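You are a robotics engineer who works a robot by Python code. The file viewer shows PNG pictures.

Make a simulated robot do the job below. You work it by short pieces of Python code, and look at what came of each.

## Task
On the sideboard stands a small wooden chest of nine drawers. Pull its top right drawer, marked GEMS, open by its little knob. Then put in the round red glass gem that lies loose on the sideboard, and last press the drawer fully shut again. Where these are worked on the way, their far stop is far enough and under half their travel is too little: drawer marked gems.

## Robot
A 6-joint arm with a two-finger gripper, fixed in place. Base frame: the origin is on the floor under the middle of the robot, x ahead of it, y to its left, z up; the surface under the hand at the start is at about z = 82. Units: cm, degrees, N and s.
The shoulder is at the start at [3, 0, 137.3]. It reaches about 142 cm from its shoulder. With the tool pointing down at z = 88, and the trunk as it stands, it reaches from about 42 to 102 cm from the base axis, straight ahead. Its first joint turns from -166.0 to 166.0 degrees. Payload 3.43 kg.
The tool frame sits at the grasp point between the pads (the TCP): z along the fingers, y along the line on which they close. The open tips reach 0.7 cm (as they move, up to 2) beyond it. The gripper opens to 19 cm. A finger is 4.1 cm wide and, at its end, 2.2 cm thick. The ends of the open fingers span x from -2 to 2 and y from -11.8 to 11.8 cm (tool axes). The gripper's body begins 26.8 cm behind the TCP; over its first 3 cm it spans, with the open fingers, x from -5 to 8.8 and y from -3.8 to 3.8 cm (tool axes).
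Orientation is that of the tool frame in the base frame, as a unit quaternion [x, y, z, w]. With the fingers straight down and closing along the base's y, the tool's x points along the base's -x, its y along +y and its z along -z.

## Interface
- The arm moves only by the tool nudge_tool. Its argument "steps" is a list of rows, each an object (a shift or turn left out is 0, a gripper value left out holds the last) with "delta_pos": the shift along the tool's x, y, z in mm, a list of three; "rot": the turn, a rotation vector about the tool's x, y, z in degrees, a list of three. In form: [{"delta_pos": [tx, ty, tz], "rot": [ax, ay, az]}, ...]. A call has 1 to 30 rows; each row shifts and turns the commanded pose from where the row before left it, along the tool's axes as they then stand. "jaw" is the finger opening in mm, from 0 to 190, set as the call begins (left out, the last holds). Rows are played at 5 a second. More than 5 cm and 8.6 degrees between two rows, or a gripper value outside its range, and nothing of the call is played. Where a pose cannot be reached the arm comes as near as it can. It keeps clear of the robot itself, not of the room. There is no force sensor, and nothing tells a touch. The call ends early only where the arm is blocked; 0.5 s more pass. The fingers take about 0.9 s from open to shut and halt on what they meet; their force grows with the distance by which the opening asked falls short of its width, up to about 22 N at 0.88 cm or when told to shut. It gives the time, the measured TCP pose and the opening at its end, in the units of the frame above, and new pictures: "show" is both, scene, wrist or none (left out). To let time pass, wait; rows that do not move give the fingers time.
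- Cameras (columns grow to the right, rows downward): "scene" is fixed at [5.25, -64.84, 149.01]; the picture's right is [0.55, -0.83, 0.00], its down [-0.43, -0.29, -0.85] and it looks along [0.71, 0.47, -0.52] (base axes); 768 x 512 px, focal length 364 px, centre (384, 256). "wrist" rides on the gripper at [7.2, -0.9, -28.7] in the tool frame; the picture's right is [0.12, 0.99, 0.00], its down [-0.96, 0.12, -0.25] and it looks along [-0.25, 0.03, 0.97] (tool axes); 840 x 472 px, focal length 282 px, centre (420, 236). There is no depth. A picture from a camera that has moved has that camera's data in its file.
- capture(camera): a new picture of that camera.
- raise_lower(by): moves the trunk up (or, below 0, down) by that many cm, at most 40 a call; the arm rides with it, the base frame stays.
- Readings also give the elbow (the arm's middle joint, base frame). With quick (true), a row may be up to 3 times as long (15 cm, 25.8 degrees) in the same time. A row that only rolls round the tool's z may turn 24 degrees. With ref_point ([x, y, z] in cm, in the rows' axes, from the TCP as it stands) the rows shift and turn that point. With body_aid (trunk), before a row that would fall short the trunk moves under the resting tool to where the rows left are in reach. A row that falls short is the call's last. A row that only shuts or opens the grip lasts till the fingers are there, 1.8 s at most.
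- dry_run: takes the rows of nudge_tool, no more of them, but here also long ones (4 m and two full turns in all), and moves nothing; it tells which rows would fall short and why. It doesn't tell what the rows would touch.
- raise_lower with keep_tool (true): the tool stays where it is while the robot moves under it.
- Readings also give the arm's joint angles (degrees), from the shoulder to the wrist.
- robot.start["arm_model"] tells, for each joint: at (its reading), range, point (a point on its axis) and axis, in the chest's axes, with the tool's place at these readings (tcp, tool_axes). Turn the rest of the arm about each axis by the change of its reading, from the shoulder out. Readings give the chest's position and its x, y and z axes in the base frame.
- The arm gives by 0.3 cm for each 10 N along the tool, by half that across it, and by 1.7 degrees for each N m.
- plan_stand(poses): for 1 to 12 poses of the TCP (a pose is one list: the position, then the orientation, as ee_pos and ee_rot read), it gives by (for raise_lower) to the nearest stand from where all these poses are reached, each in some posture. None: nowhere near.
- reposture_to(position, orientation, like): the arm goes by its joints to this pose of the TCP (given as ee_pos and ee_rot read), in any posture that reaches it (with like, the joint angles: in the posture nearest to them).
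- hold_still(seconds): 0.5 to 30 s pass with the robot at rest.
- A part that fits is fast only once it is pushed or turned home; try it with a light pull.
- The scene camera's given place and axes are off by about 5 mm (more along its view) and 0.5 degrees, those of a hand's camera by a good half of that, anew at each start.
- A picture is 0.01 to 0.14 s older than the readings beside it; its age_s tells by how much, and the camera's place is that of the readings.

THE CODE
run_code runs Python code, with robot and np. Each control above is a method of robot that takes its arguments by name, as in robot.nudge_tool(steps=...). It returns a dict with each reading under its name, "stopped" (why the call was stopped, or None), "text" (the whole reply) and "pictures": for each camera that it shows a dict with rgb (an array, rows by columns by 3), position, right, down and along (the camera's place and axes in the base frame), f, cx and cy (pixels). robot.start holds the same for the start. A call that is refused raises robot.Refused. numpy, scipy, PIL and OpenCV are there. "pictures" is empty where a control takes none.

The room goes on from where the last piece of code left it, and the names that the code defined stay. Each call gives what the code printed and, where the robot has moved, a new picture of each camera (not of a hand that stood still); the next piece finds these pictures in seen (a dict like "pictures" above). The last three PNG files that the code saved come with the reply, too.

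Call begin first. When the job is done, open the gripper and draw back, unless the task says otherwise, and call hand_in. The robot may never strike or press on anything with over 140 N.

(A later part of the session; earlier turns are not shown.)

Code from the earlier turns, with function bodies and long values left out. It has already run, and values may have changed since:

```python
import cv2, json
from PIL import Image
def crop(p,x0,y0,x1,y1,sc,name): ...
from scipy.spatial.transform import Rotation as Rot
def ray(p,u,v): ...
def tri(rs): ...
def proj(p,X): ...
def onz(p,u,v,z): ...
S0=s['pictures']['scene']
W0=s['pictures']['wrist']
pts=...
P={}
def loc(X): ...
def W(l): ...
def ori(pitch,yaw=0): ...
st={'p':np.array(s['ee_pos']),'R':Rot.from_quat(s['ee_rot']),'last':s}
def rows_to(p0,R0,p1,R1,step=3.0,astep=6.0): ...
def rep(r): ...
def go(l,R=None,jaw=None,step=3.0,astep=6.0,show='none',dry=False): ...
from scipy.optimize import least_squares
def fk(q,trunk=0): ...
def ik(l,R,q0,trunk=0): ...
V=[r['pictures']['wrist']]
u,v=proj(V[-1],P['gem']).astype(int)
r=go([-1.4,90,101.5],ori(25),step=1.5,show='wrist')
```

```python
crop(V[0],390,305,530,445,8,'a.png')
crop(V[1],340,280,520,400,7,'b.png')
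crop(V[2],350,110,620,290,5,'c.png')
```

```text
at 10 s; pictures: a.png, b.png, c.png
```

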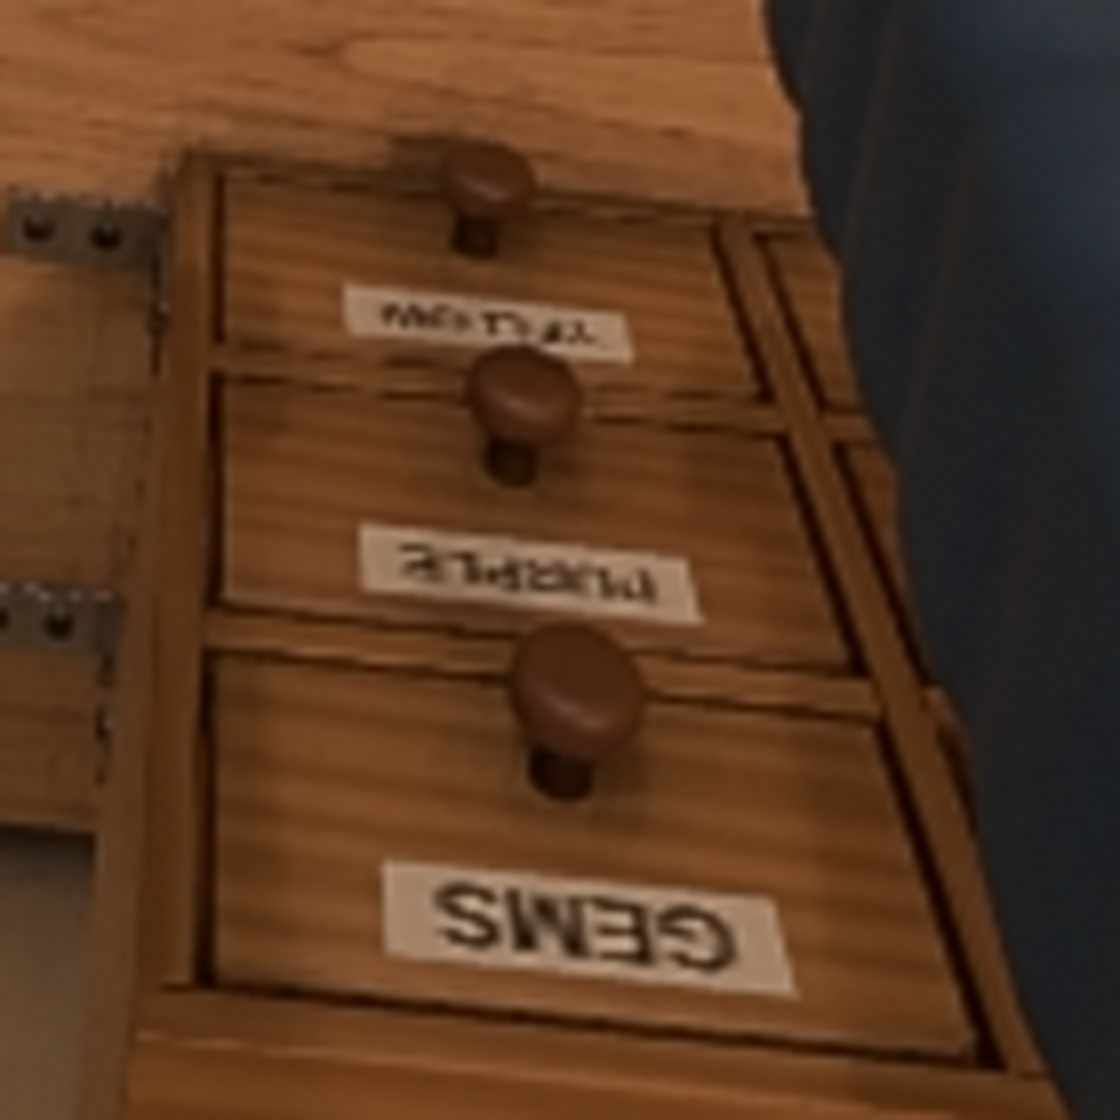

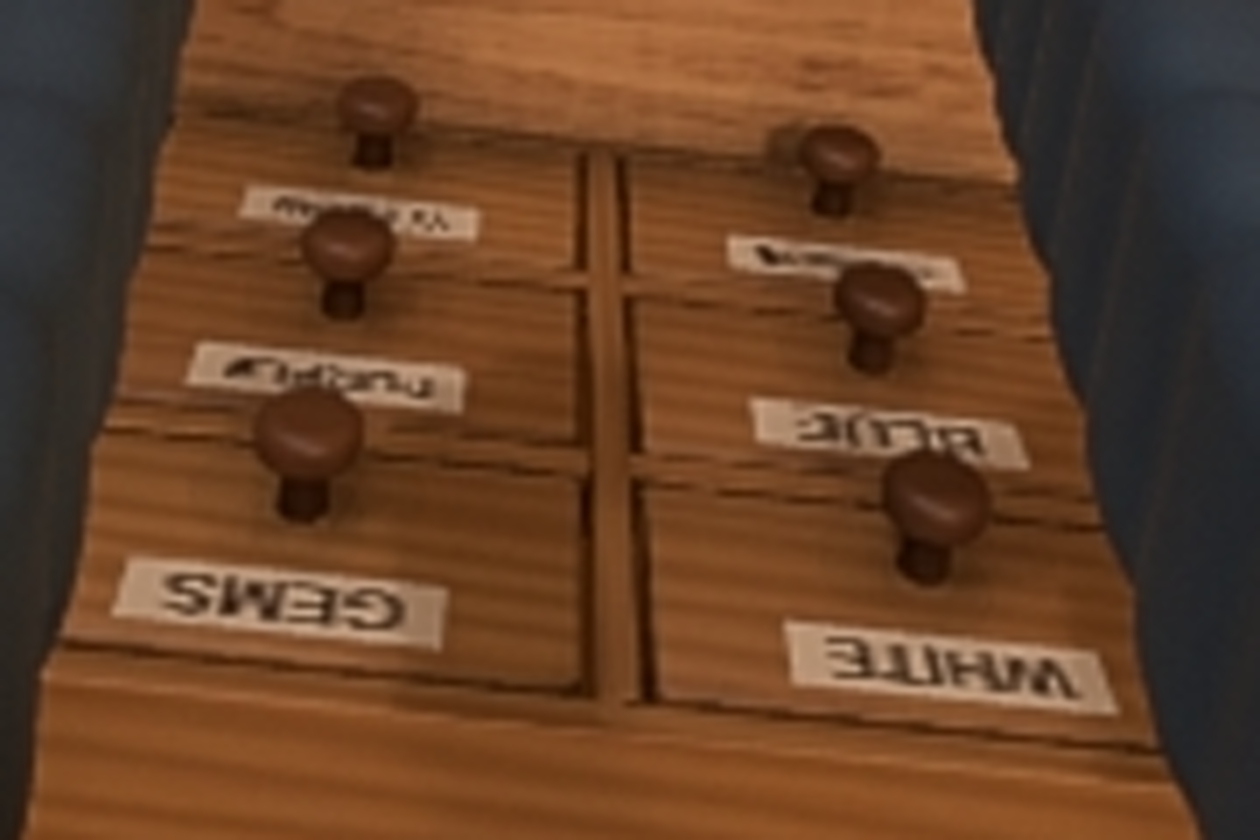

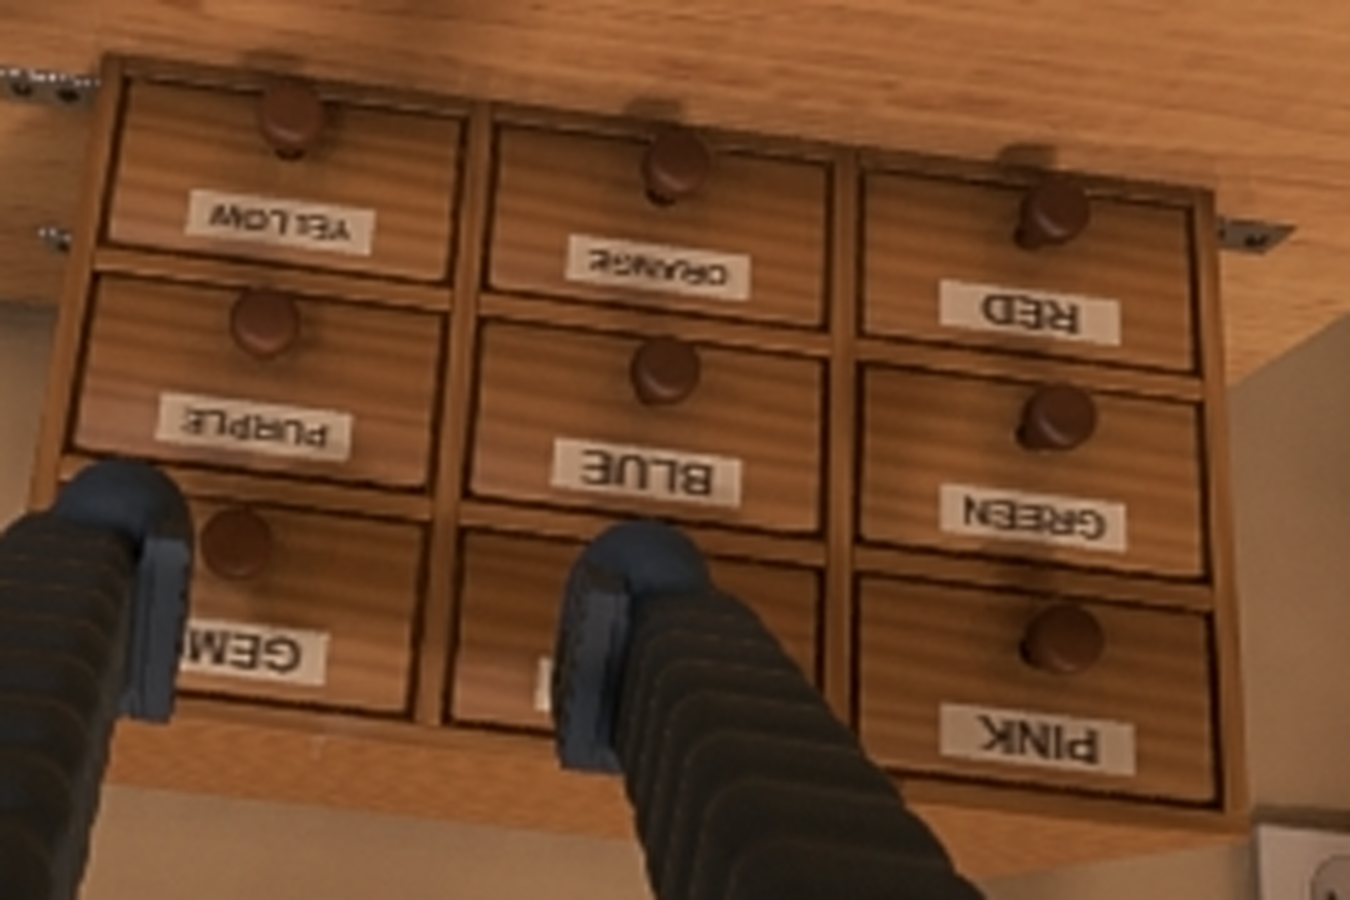

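```python
views={'S':S0,'W':W0,0:V[0],1:V[1],2:V[2],3:V[3]}
obs=[]
def add(view,x0,y0,sc,d):
    for k,(u,v) in d.items(): obs.append((view,k,x0+u/sc,y0+v/sc))
add('S',470,210,4,{k:a for k,(a,b) in pts.items() if k!='sb'})
add('W',280,150,4,{k:b for k,(a,b) in pts.items()})
add('S',470,210,4,{'g1':(593,566),'g2':(501,472),'g3':(607,541),'g4':(511,447)})
add(0,390,305,8,{'knob':(577,689),'knob2':(524,395),'knob3':(488,181),'g1':(384,861),'g2':(775,899),'g3':(387,955),'g4':(799,997),'p1':(361,524),'p2':(686,559),'p3':(362,588),'p4':(704,625),'y1':(345,284),'y2':(625,315),'y4':(636,363),'bfr':(182,152),'tfr':(133,1035),'d1':(212,654),'d2':(880,718),'d3':(202,988),'d4':(992,1062)})
add(0,379,180,10,{'gem':(429,399)})
add(1,340,280,7,{'knob':(309,432),'knob2':(348,245),'knob3':(377,104),'knobmid':(937,497),'kb':(880,299),'ko':(839,154),'g1':(127,558),'g2':(447,589),'g3':(111,615),'g4':(443,651),'p1':(198,342),'p2':(465,368),'p3':(186,383),'p4':(464,414),'y1':(247,186),'y2':(480,210),'y4':(478,241),'d2':(586,478),'d4':(587,692)})
add(2,350,110,5,{'knob':(237,542),'knob2':(265,322),'knob3':(292,114),'kb':(665,370),'ko':(678,162),'knobleft':(1064,638),'g2':(329,632),'g4':(325,685),'p1':(161,394),'p2':(352,414),'p3':(155,440),'p4':(348,460),'y1':(192,190),'y2':(375,209),'y4':(371,255),'bfr':(103,54),'tfl':(1250,830),'d2':(425,520),'d4':(412,717)})
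add(3,340,150,6,{'knob':(491,467),'knob2':(525,160),'g1':(343,552),'g2':(607,582),'g3':(336,621),'g4':(601,653),'p1':(383,252),'p2':(637,282),'p3':(376,318),'p4':(632,348),'d2':(739,432),'d4':(718,694),'tfr':(190,676)})
def redblob(p,uv,rad=14):
    u,v=np.round(uv).astype(int);im=p['rgb'][max(v-rad,0):v+rad,u-rad:u+rad].astype(float)
    g=im[...,1]; bg=np.median(g); m=(g<bg*0.5)&(im[...,0]>1.7*im[...,1])
    from scipy.ndimage import binary_fill_holes,label
    m=binary_fill_holes(m);ys,xs=np.nonzero(m)
    return xs.mean()+u-rad+.5,ys.mean()+max(v-rad,0)+.5,2*np.sqrt(m.sum()/np.pi)
b=redblob(V[1],(364,193));print(b);obs.append((1,'gem',b[0],b[1]))
obs+= [(0,'sb',711,224),(1,'sb',635.5,194.5)]
def corr(p,c):
    M=np.c_[p['right'],p['down'],p['along']]
    M2=M@Rot.from_rotvec(np.radians(c[3:6])).as_matrix()
    q=dict(p);q['position']=p['position']+M@c[:3];q['right'],q['down'],q['along']=M2.T
    return q
def ba():
    names=sorted({o[1] for o in obs if sum(x[1]==o[1] for x in obs)>1})
    X0=np.array([tri([ray(views[v],u,w) for v,k,u,w in obs if k==n])[0] for n in names])
    def f(x):
        cw,cs=x[:6],x[6:12];X=dict(zip(names,x[12:].reshape(-1,3)))
        vs={k:corr(p,cs if k=='S' else cw) for k,p in views.items()}
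        r=[(proj(vs[v],X[k])-(u,w))/0.5 for v,k,u,w in obs if k in X]
        return np.r_[np.concatenate(r),cw/[.25,.25,.3,.3,.3,.3],cs/[.5,.5,.8,.5,.5,.5]]
    r=least_squares(f,np.r_[np.zeros(12),X0.ravel()],loss='soft_l1')
    print('rms px',np.sqrt(np.mean(r.fun[:-12]**2))*.5,'cw',r.x[:6],'cs',r.x[6:12])
    return r.x[:6],r.x[6:12],dict(zip(names,r.x[12:].reshape(-1,3))),X0
cw,cs,X,X0=ba()
for (k,v),x0 in zip(X.items(),X0): print(k,loc(v),loc(x0))
```

```text
(np.float64(363.7375), np.float64(193.175), np.float64(10.092530088080641))
rms px 0.5175329420714319 cw [-0.91 -0.38 -0.8  -0.03  0.42 -0.01] cs [ 0.21 -0.07  0.16  0.19 -0.55  0.44]
bfr [-8.25 98.64 81.9 ] [-7.87 98.99 81.81]
d2 [ 4.08 98.57 97.1 ] [ 4.53 98.23 97.49]
d4 [  4.08  98.65 103.3 ] [  4.54  98.24 103.52]
g1 [ -4.77  98.39 101.13] [ -4.29  99.02 100.82]
g2 [  1.35  98.52 101.04] [  1.82  98.96 100.94]
g3 [ -4.8   98.45 102.69] [ -4.29  99.08 102.36]
g4 [  1.35  98.54 102.66] [  1.84  98.97 102.55]
gem [-9.03 78.61 81.9 ] [-8.59 79.19 80.74]
kb [10.94 96.99 91.73] [11.25 96.63 92.4 ]
knob [-1.71 96.86 99.01] [-1.24 97.05 99.03]
knob2 [-1.66 96.88 91.78] [-1.23 97.15 91.83]
knob3 [-1.63 96.88 84.47] [-1.24 97.3  84.28]
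knobleft [23.55 96.92 98.99] [23.41 96.98 99.25]
knobmid [10.9  96.9  99.13] [11.31 97.34 98.65]
ko [11.05 97.09 84.3 ] [11.33 96.75 85.19]
p1 [-4.72 98.43 93.88] [-4.02 98.09 94.37]
p2 [ 1.36 98.48 93.81] [ 1.88 98.12 94.31]
p3 [-4.72 98.45 95.46] [-4.02 98.1  95.91]
p4 [ 1.4  98.54 95.39] [ 1.92 98.2  95.83]
sb [40.2  73.22 82.1 ] [41.18 73.66 80.71]
tbl [ 29.77 115.12 104.5 ] [ 28.99 114.62 105.15]
tfl [ 30.37  98.73 103.89] [ 30.09  98.73 104.07]
tfr [ -8.44  98.38 104.34] [ -7.77  98.64 104.06]
y1 [-4.66 98.38 86.73] [-4.02 98.12 87.31]
y2 [ 1.42 98.47 86.55] [ 1.92 98.21 87.15]
y4 [ 1.42 98.45 88.23] [ 1.91 98.17 88.79]
at 10 s; pictures: none, as the robot has not moved
```

```python
r=go([-1.6,86,101.5],ori(25),jaw=30,show='both')
r=robot.hold_still(seconds=0.5);rep(r)
w=robot.capture(camera='wrist')['pictures']['wrist'];sc_=robot.capture(camera='scene')['pictures']['scene']
crop(w,370,180,480,290,9,'a.png')
u,v=proj(corr(sc_,cs),st['p']).astype(int);print(u,v)
crop(sc_,u-50,v-40,u+40,v+40,12,'b.png')
crop(S0,420,130,740,270,4,'c.png')
```

```text
t 10.9 loc [ -1.69  86.29 101.56] pitch 25.06 y [1.0, -0.004, -0.001] gap 2.94 q [49.7, 59.6, 0.0, 132.9, -4.4, -77.3, -1.2] trunk [-35.0, 9.0] stop None
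t 11.4 loc [ -1.7   86.31 101.55] pitch 25.05 y [1.0, -0.001, -0.002] gap 2.94 q [49.8, 59.6, 0.0, 132.8, -4.5, -77.3, -1.2] trunk [-35.0, 9.0] stop None
546 347
at 11 s; pictures: scene, wrist, a.png, b.png, c.png
```

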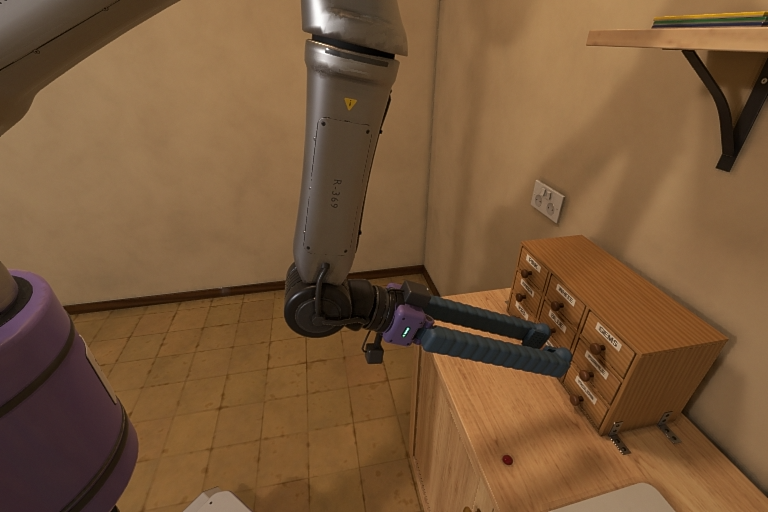

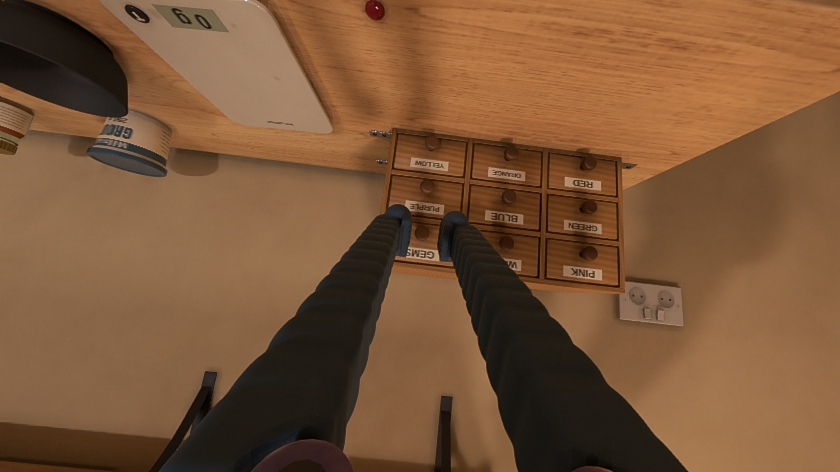

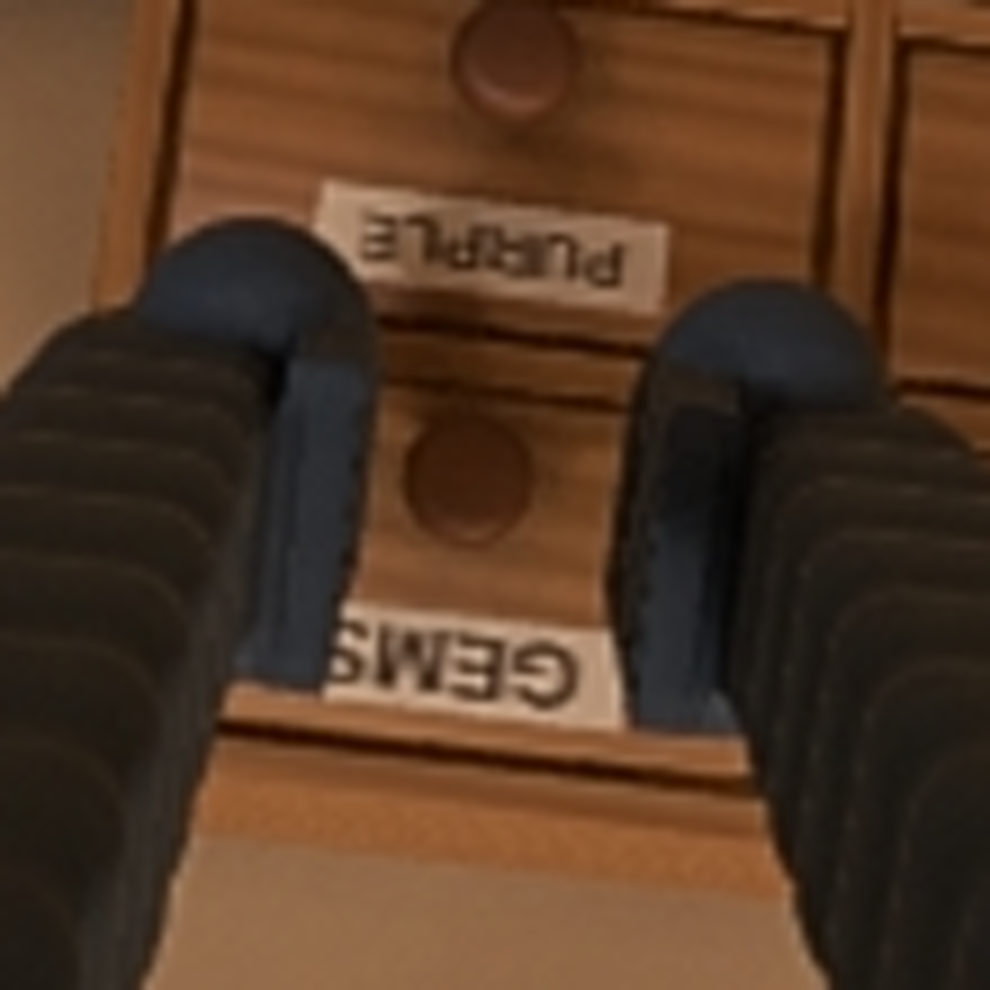

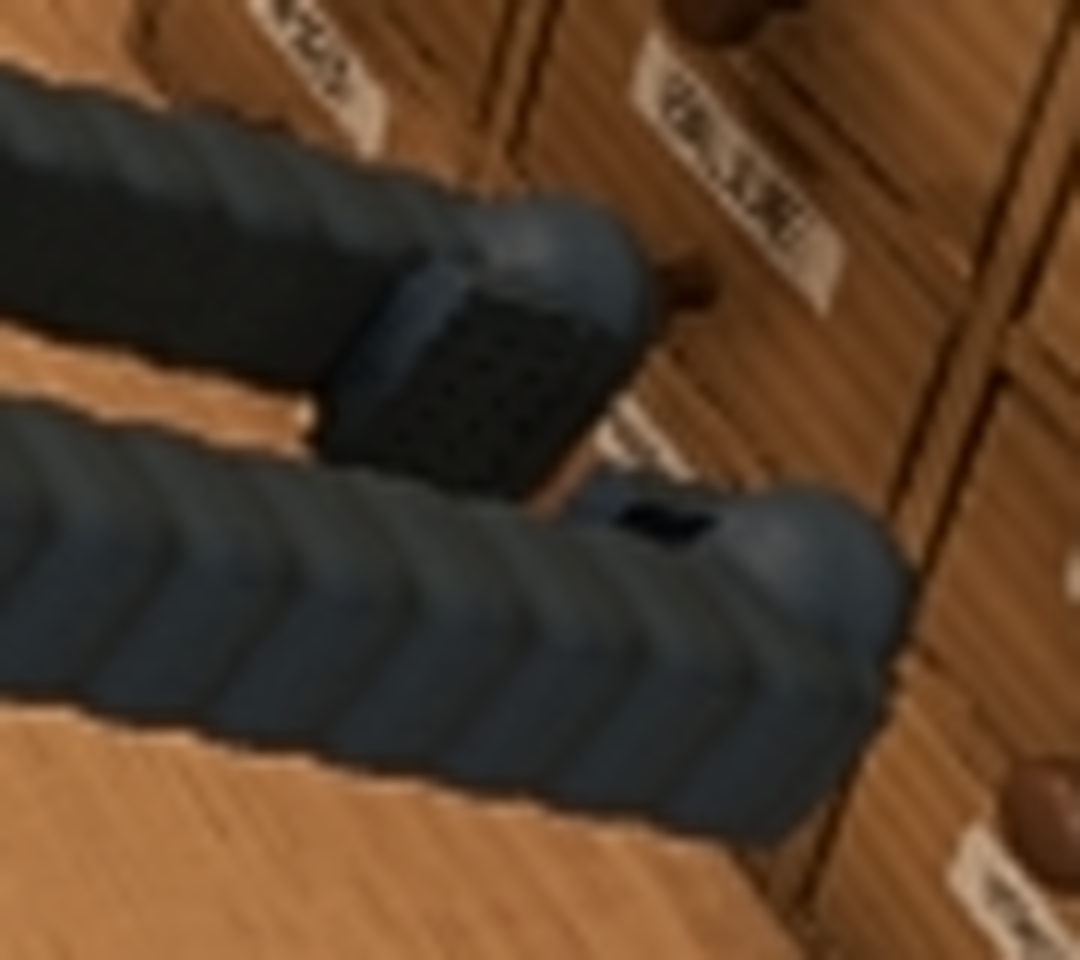

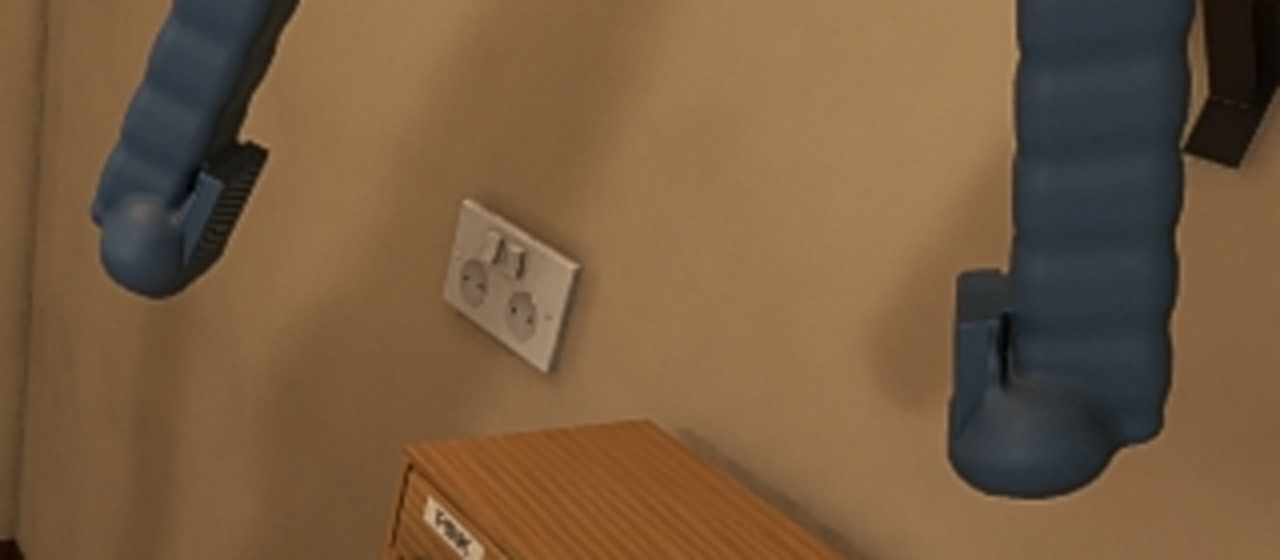

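```python
def ontool_y(p,u,v,y):
    o,d=ray(p,u,v);o=st['R'].inv().apply(o-st['p']);d=st['R'].inv().apply(d)
    return o+d*(y-o[1])/d[1]
Sc=corr(sc_,cs)
for nm,(a,b),y in [('pad rear top',(475,295),1.47),('pad front top',(632,338),1.47),('pad front low',(520,500),1.47),('pad rear low',(365,460),1.47),('ball centre',(572,283),2.55),('ball centre near',(825,578),-2.55)]:
    print(nm,ontool_y(Sc,496+a/12,307+b/12,y))
# overlay the tool-frame model
im=cv2.resize(np.ascontiguousarray(sc_['rgb'][307:387,496:586]),None,fx=12,fy=12,interpolation=cv2.INTER_CUBIC)
def T(x): return st['p']+st['R'].apply(x)
for y in (1.47,):
    for z in (-1,0,1,2):
        a=(proj(Sc,T([-2,y,z]))-(496,307))*12;b=(proj(Sc,T([2,y,z]))-(496,307))*12
        cv2.line(im,tuple(a.astype(int)),tuple(b.astype(int)),(0,255,0) if z else (255,0,0),1)
Image.fromarray(im).save('a.png')
for c in (np.zeros(6),cw):
    Wc=corr(w,c)
    print([( (proj(Wc,T([x,y,z]))-(370,180))*9).round().tolist() for y in (-1.47,1.47) for x,z in ((2,-1.2),(-2,-1.2))], (proj(Wc,X['knob'])-(370,180))*9)
print(redblob(w,(375,10)),proj(corr(w,cw),X['gem']))
```

```text
pad rear top [-1.74  1.47 -2.81]
pad front top [-1.69  1.47  0.37]
pad front low [1.58 1.47 0.66]
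pad rear low [ 1.51  1.47 -2.52]
ball centre [-1.7   2.55 -0.03]
ball centre near [-1.08 -2.55  1.46]
[[336.0, 337.0], [298.0, 679.0], [600.0, 368.0], [553.0, 708.0]] [430.4  465.59]
[[401.0, 373.0], [361.0, 705.0], [658.0, 404.0], [609.0, 733.0]] [468.35 488.1 ]
(np.float64(375.2108013937282), np.float64(9.85540069686411), np.float64(19.115955360352558)) [377.26   9.76]
at 11 s; pictures: a.png
```

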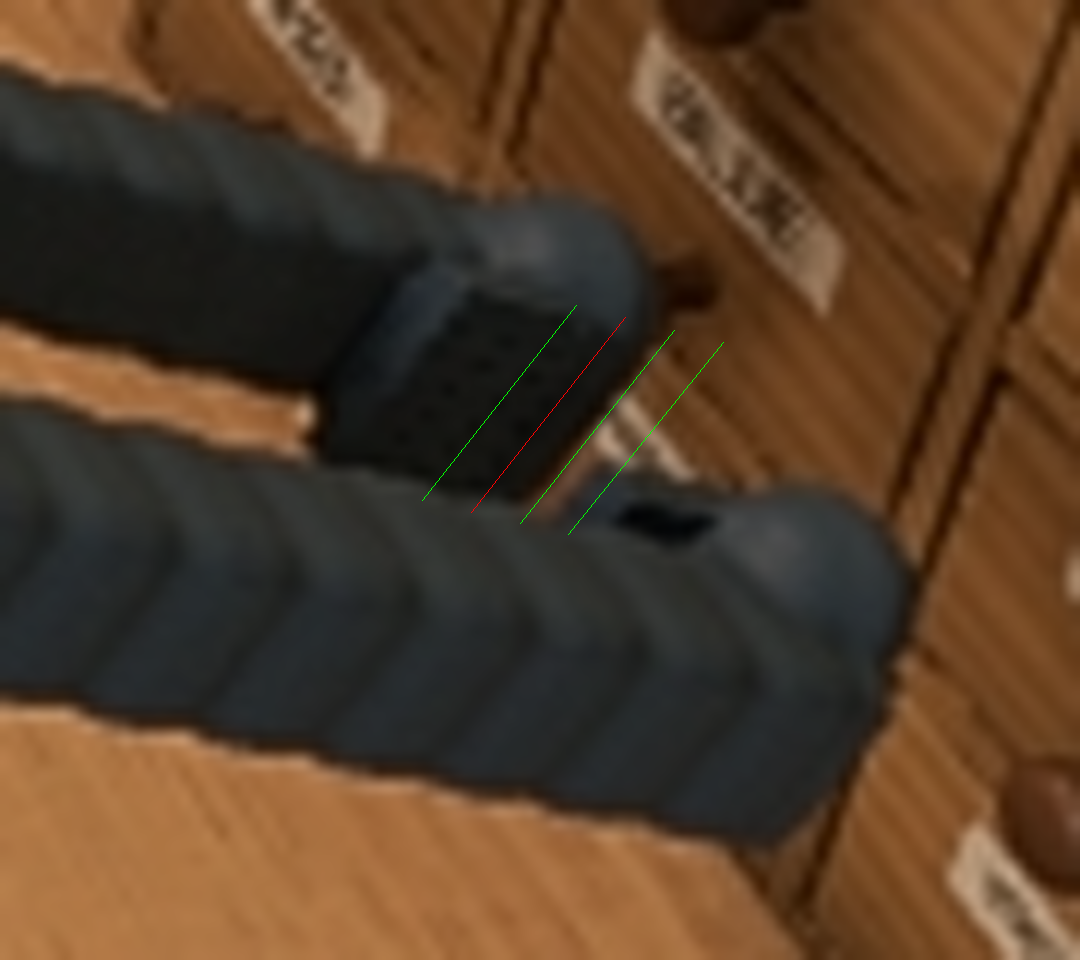

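```python
def snap():
    w=robot.capture(camera='wrist')['pictures']['wrist'];s_=robot.capture(camera='scene')['pictures']['scene'];return w,s_
def settle(l,R,tol=0.08,n=2,**kw):
    for i in range(n):
        if np.linalg.norm(st['p']-W(l))<tol and np.degrees((st['R'].inv()*R).magnitude())<0.4:break
        go(l,R,**kw)
views[4]=w
add(4,370,180,9,{'knob':(468,478),'knob2':(516,60),'p1':(326,180),'p2':(671,225),'p4':(666,317),'g2':(620,632),'d2':(0,0)} )
obs=[o for o in obs if not(o[0]==4 and o[1] in('d2','g2'))]
obs.append((4,'gem',375.2,9.9))
R12=ori(12)
go([-1.65,85,99.2],R12,dry=True)
go([-1.65,93,99.2],R12,jaw=40,step=1.5,astep=3)
settle([-1.65,93,99.2],R12)
w,sc_=snap()
crop(w,360,170,490,300,8,'a.png')
crop(sc_,540,300,650,400,10,'b.png')
print((proj(corr(w,cw),X['knob'])-(360,170))*8)
```

```text
every row is in reach
t 12.8 loc [-1.79 92.79 99.12] pitch 11.91 y [1.0, -0.002, -0.002] gap 3.95 q [49.4, 71.9, 0.0, 121.2, -4.5, -91.1, -1.1] trunk [-35.0, 9.0] stop None
t 13.4 loc [-1.48 93.02 99.21] pitch 11.98 y [1.0, 0.001, -0.002] gap 3.95 q [49.2, 71.7, 0.0, 121.1, -4.2, -90.8, -1.0] trunk [-35.0, 9.0] stop None
t 13.8 loc [-1.59 93.02 99.16] pitch 11.91 y [1.0, -0.002, -0.002] gap 3.95 q [49.4, 71.7, 0.0, 121.0, -4.4, -90.7, -1.1] trunk [-35.0, 9.0] stop None
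[515.5  520.44]
at 14 s; pictures: scene, wrist, a.png, b.png
```

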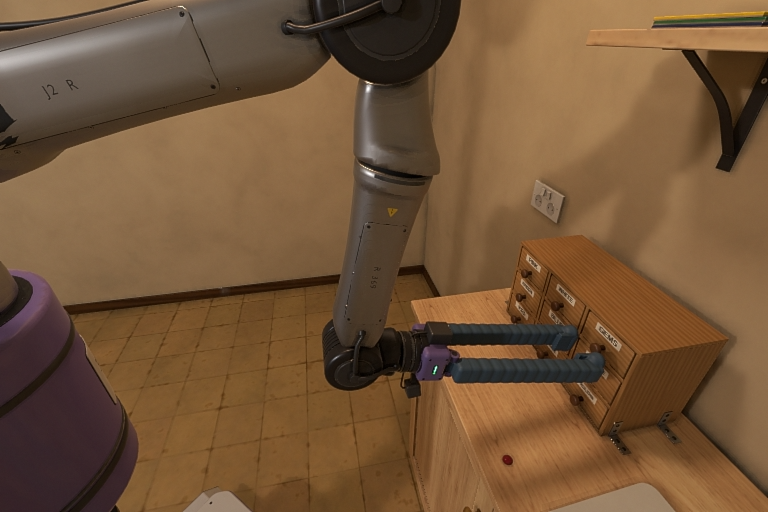

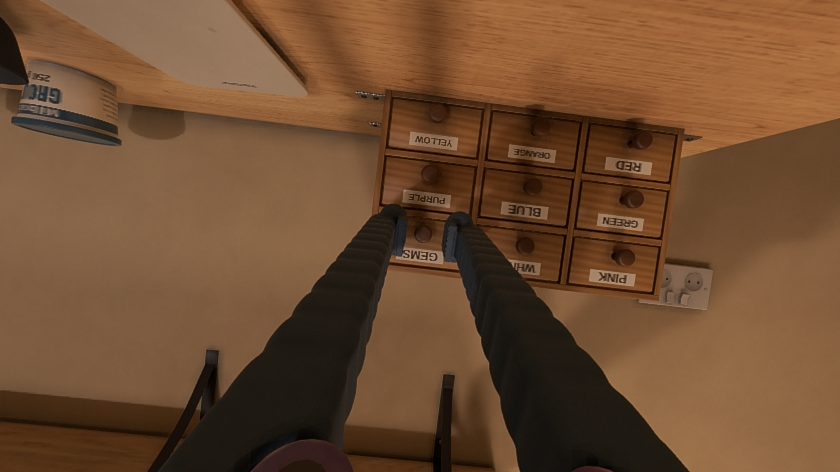

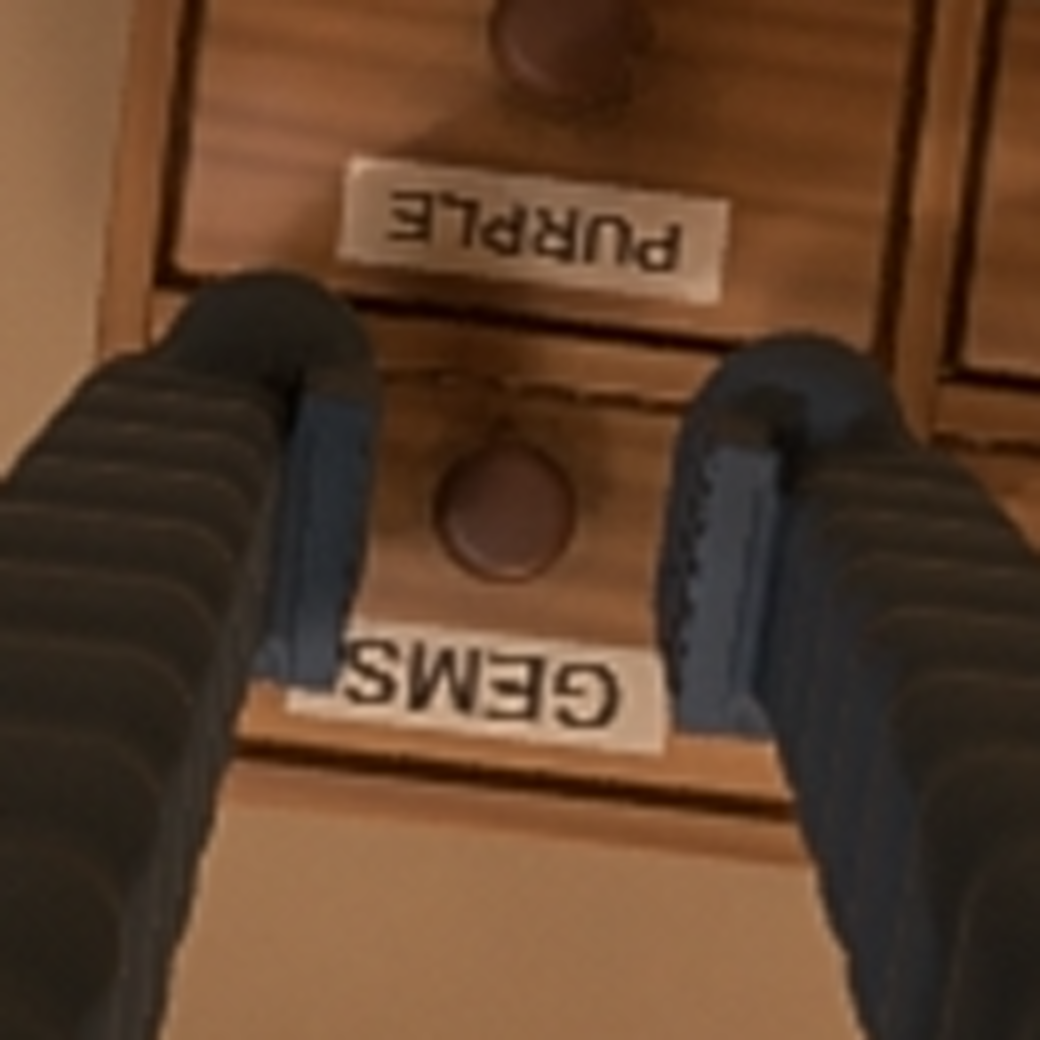

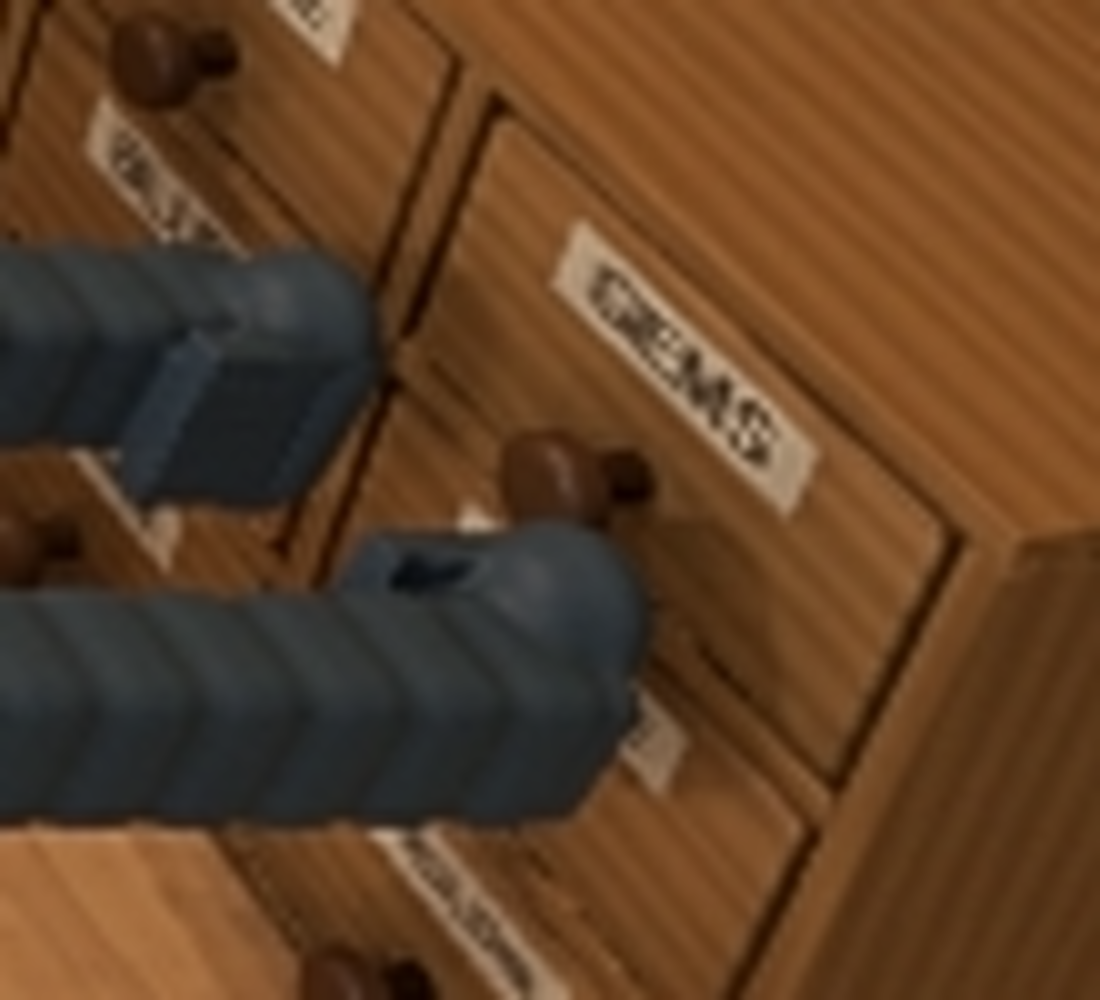

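```python
go([-1.62,96.0,99.0],R12,step=0.6)
w,sc_=snap()
crop(w,360,170,490,300,8,'a.png')
crop(sc_,555,305,665,405,10,'b.png')
print((proj(corr(w,cw),X['knob'])-(360,170))*8)
```

```text
t 15.2 loc [-1.7  96.22 98.99] pitch 11.85 y [1.0, 0.007, 0.006] gap 3.95 q [48.8, 71.8, 0.0, 117.0, -3.5, -86.9, -0.1] trunk [-35.0, 9.0] stop None
[519.55 551.12]
at 15 s; pictures: scene, wrist, a.png, b.png
```

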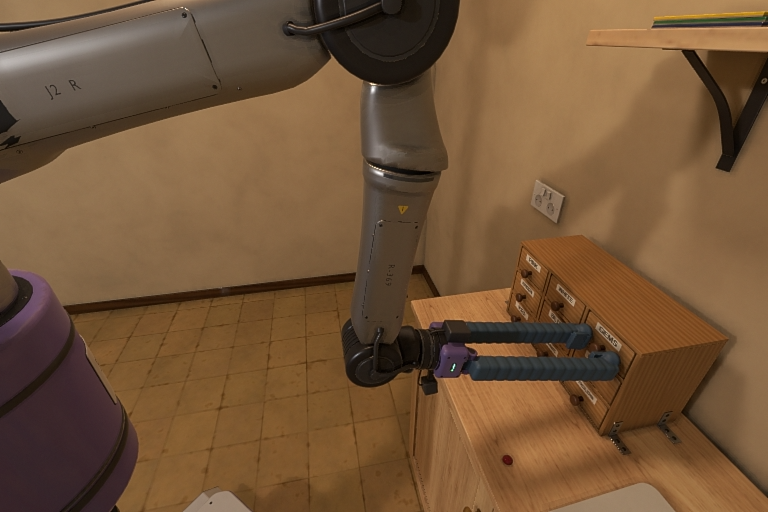

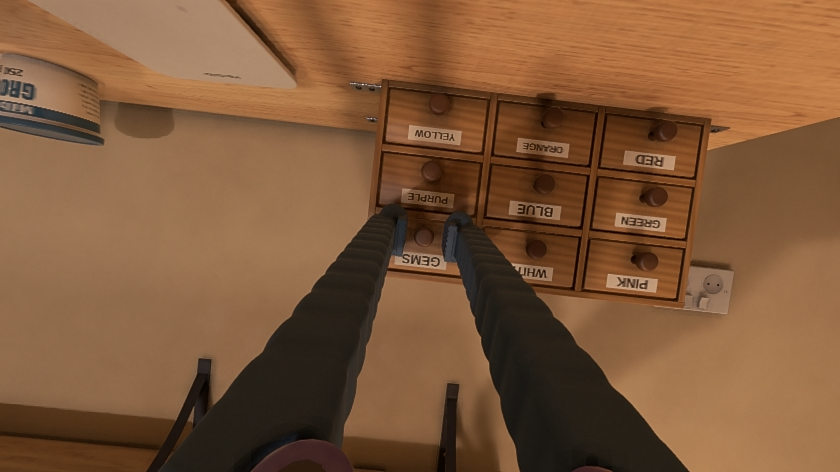

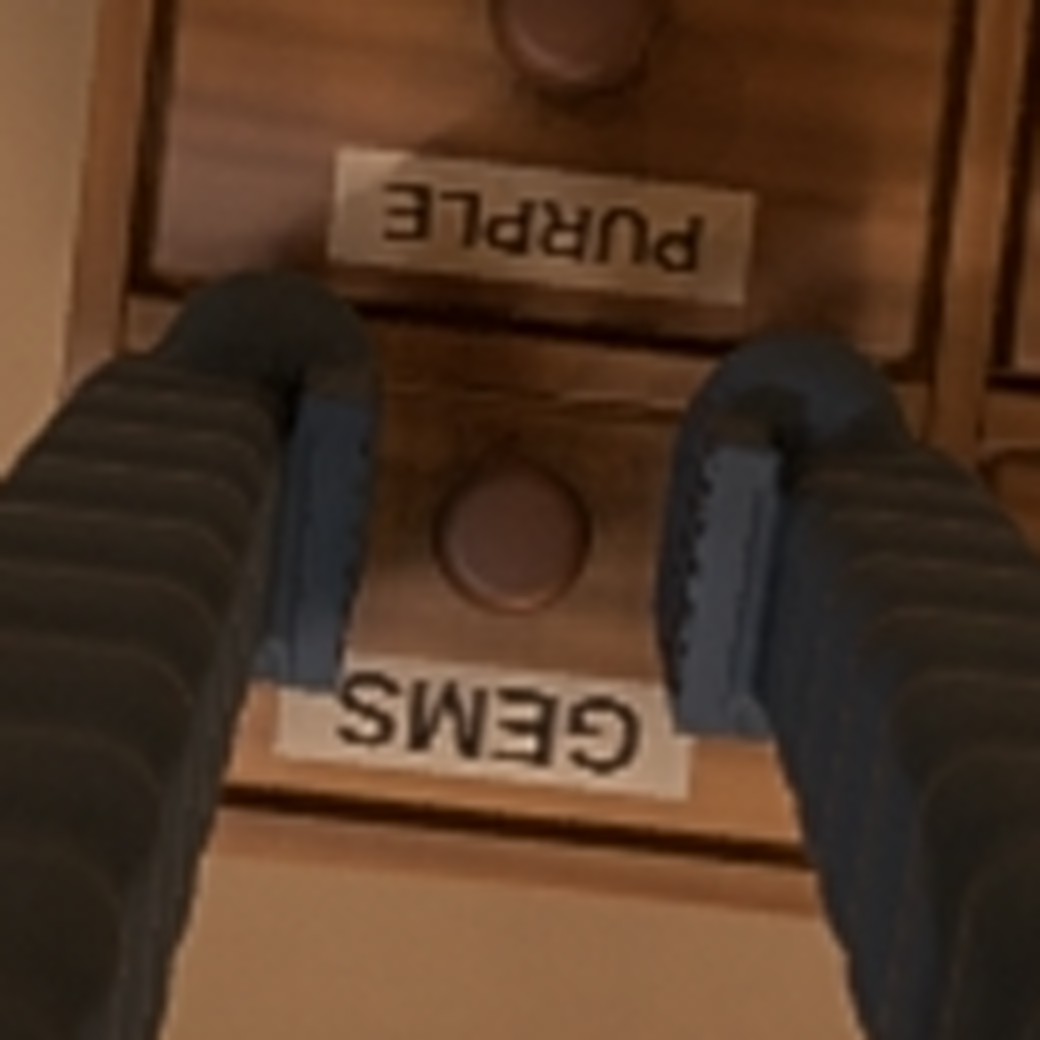

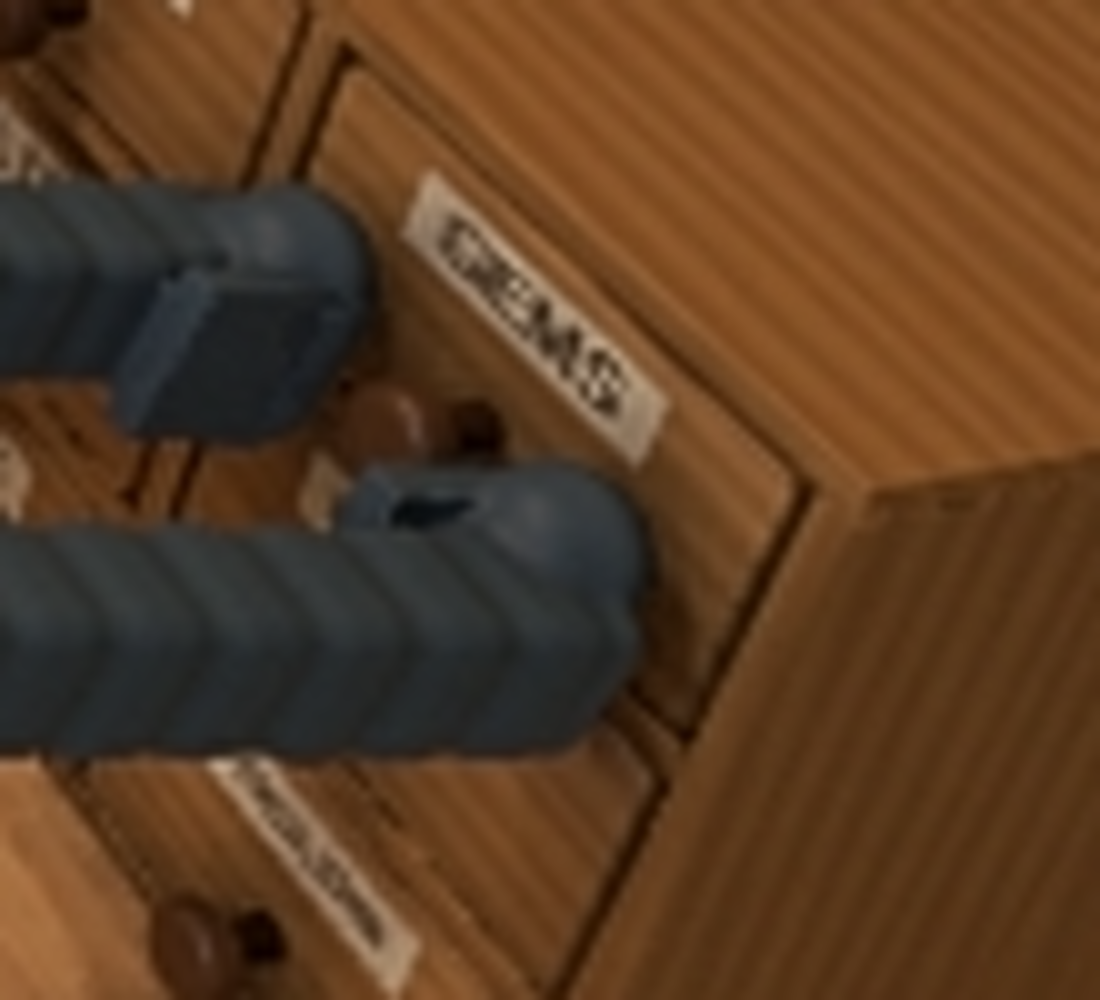

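```python
Z=[{'delta_pos':[0,0,0]}]
def jaw(j,n=3):
    r=robot.nudge_tool(steps=Z*n,jaw=j);rep(r);return r
def shift(dl,step=0.5,show='none',**kw):
    d=W(dl);n=int(max(1,np.ceil(np.linalg.norm(d)/step)))
    rows=[{'delta_pos':[float(v) for v in st['R'].inv().apply(d/n)*10]}]*n
    r=robot.nudge_tool(steps=rows,show=show,**kw);rep(r)
    if r['stopped']:print(r['text'])
    return r
jaw(24);jaw(0,4)
w,sc_=snap();Wgrip=w
crop(w,360,170,490,300,8,'a.png')
g0=loc(st['p'])
shift([0,-2,0],0.4)
w,sc_=snap()
crop(w,360,170,490,300,8,'b.png')
crop(sc_,545,295,665,405,9,'c.png')
```

```text
t 16.2 loc [-1.55 96.06 98.97] pitch 11.95 y [1.0, 0.005, 0.007] gap 2.36 q [48.8, 71.7, 0.0, 117.1, -3.4, -86.9, -0.2] trunk [-35.0, 9.0] stop None
t 17.4 loc [-1.59 96.03 98.82] pitch 11.12 y [1.0, -0.004, 0.003] gap 2.08 q [49.3, 72.3, 0.0, 116.8, -4.5, -87.8, -0.5] trunk [-35.0, 9.0] stop None
t 18.7 loc [-1.56 94.19 98.94] pitch 11.30 y [1.0, -0.005, 0.003] gap 2.13 q [49.4, 72.4, 0.0, 119.3, -4.5, -90.5, -0.8] trunk [-35.0, 9.0] stop None
at 19 s; pictures: scene, wrist, a.png, b.png, c.png
```

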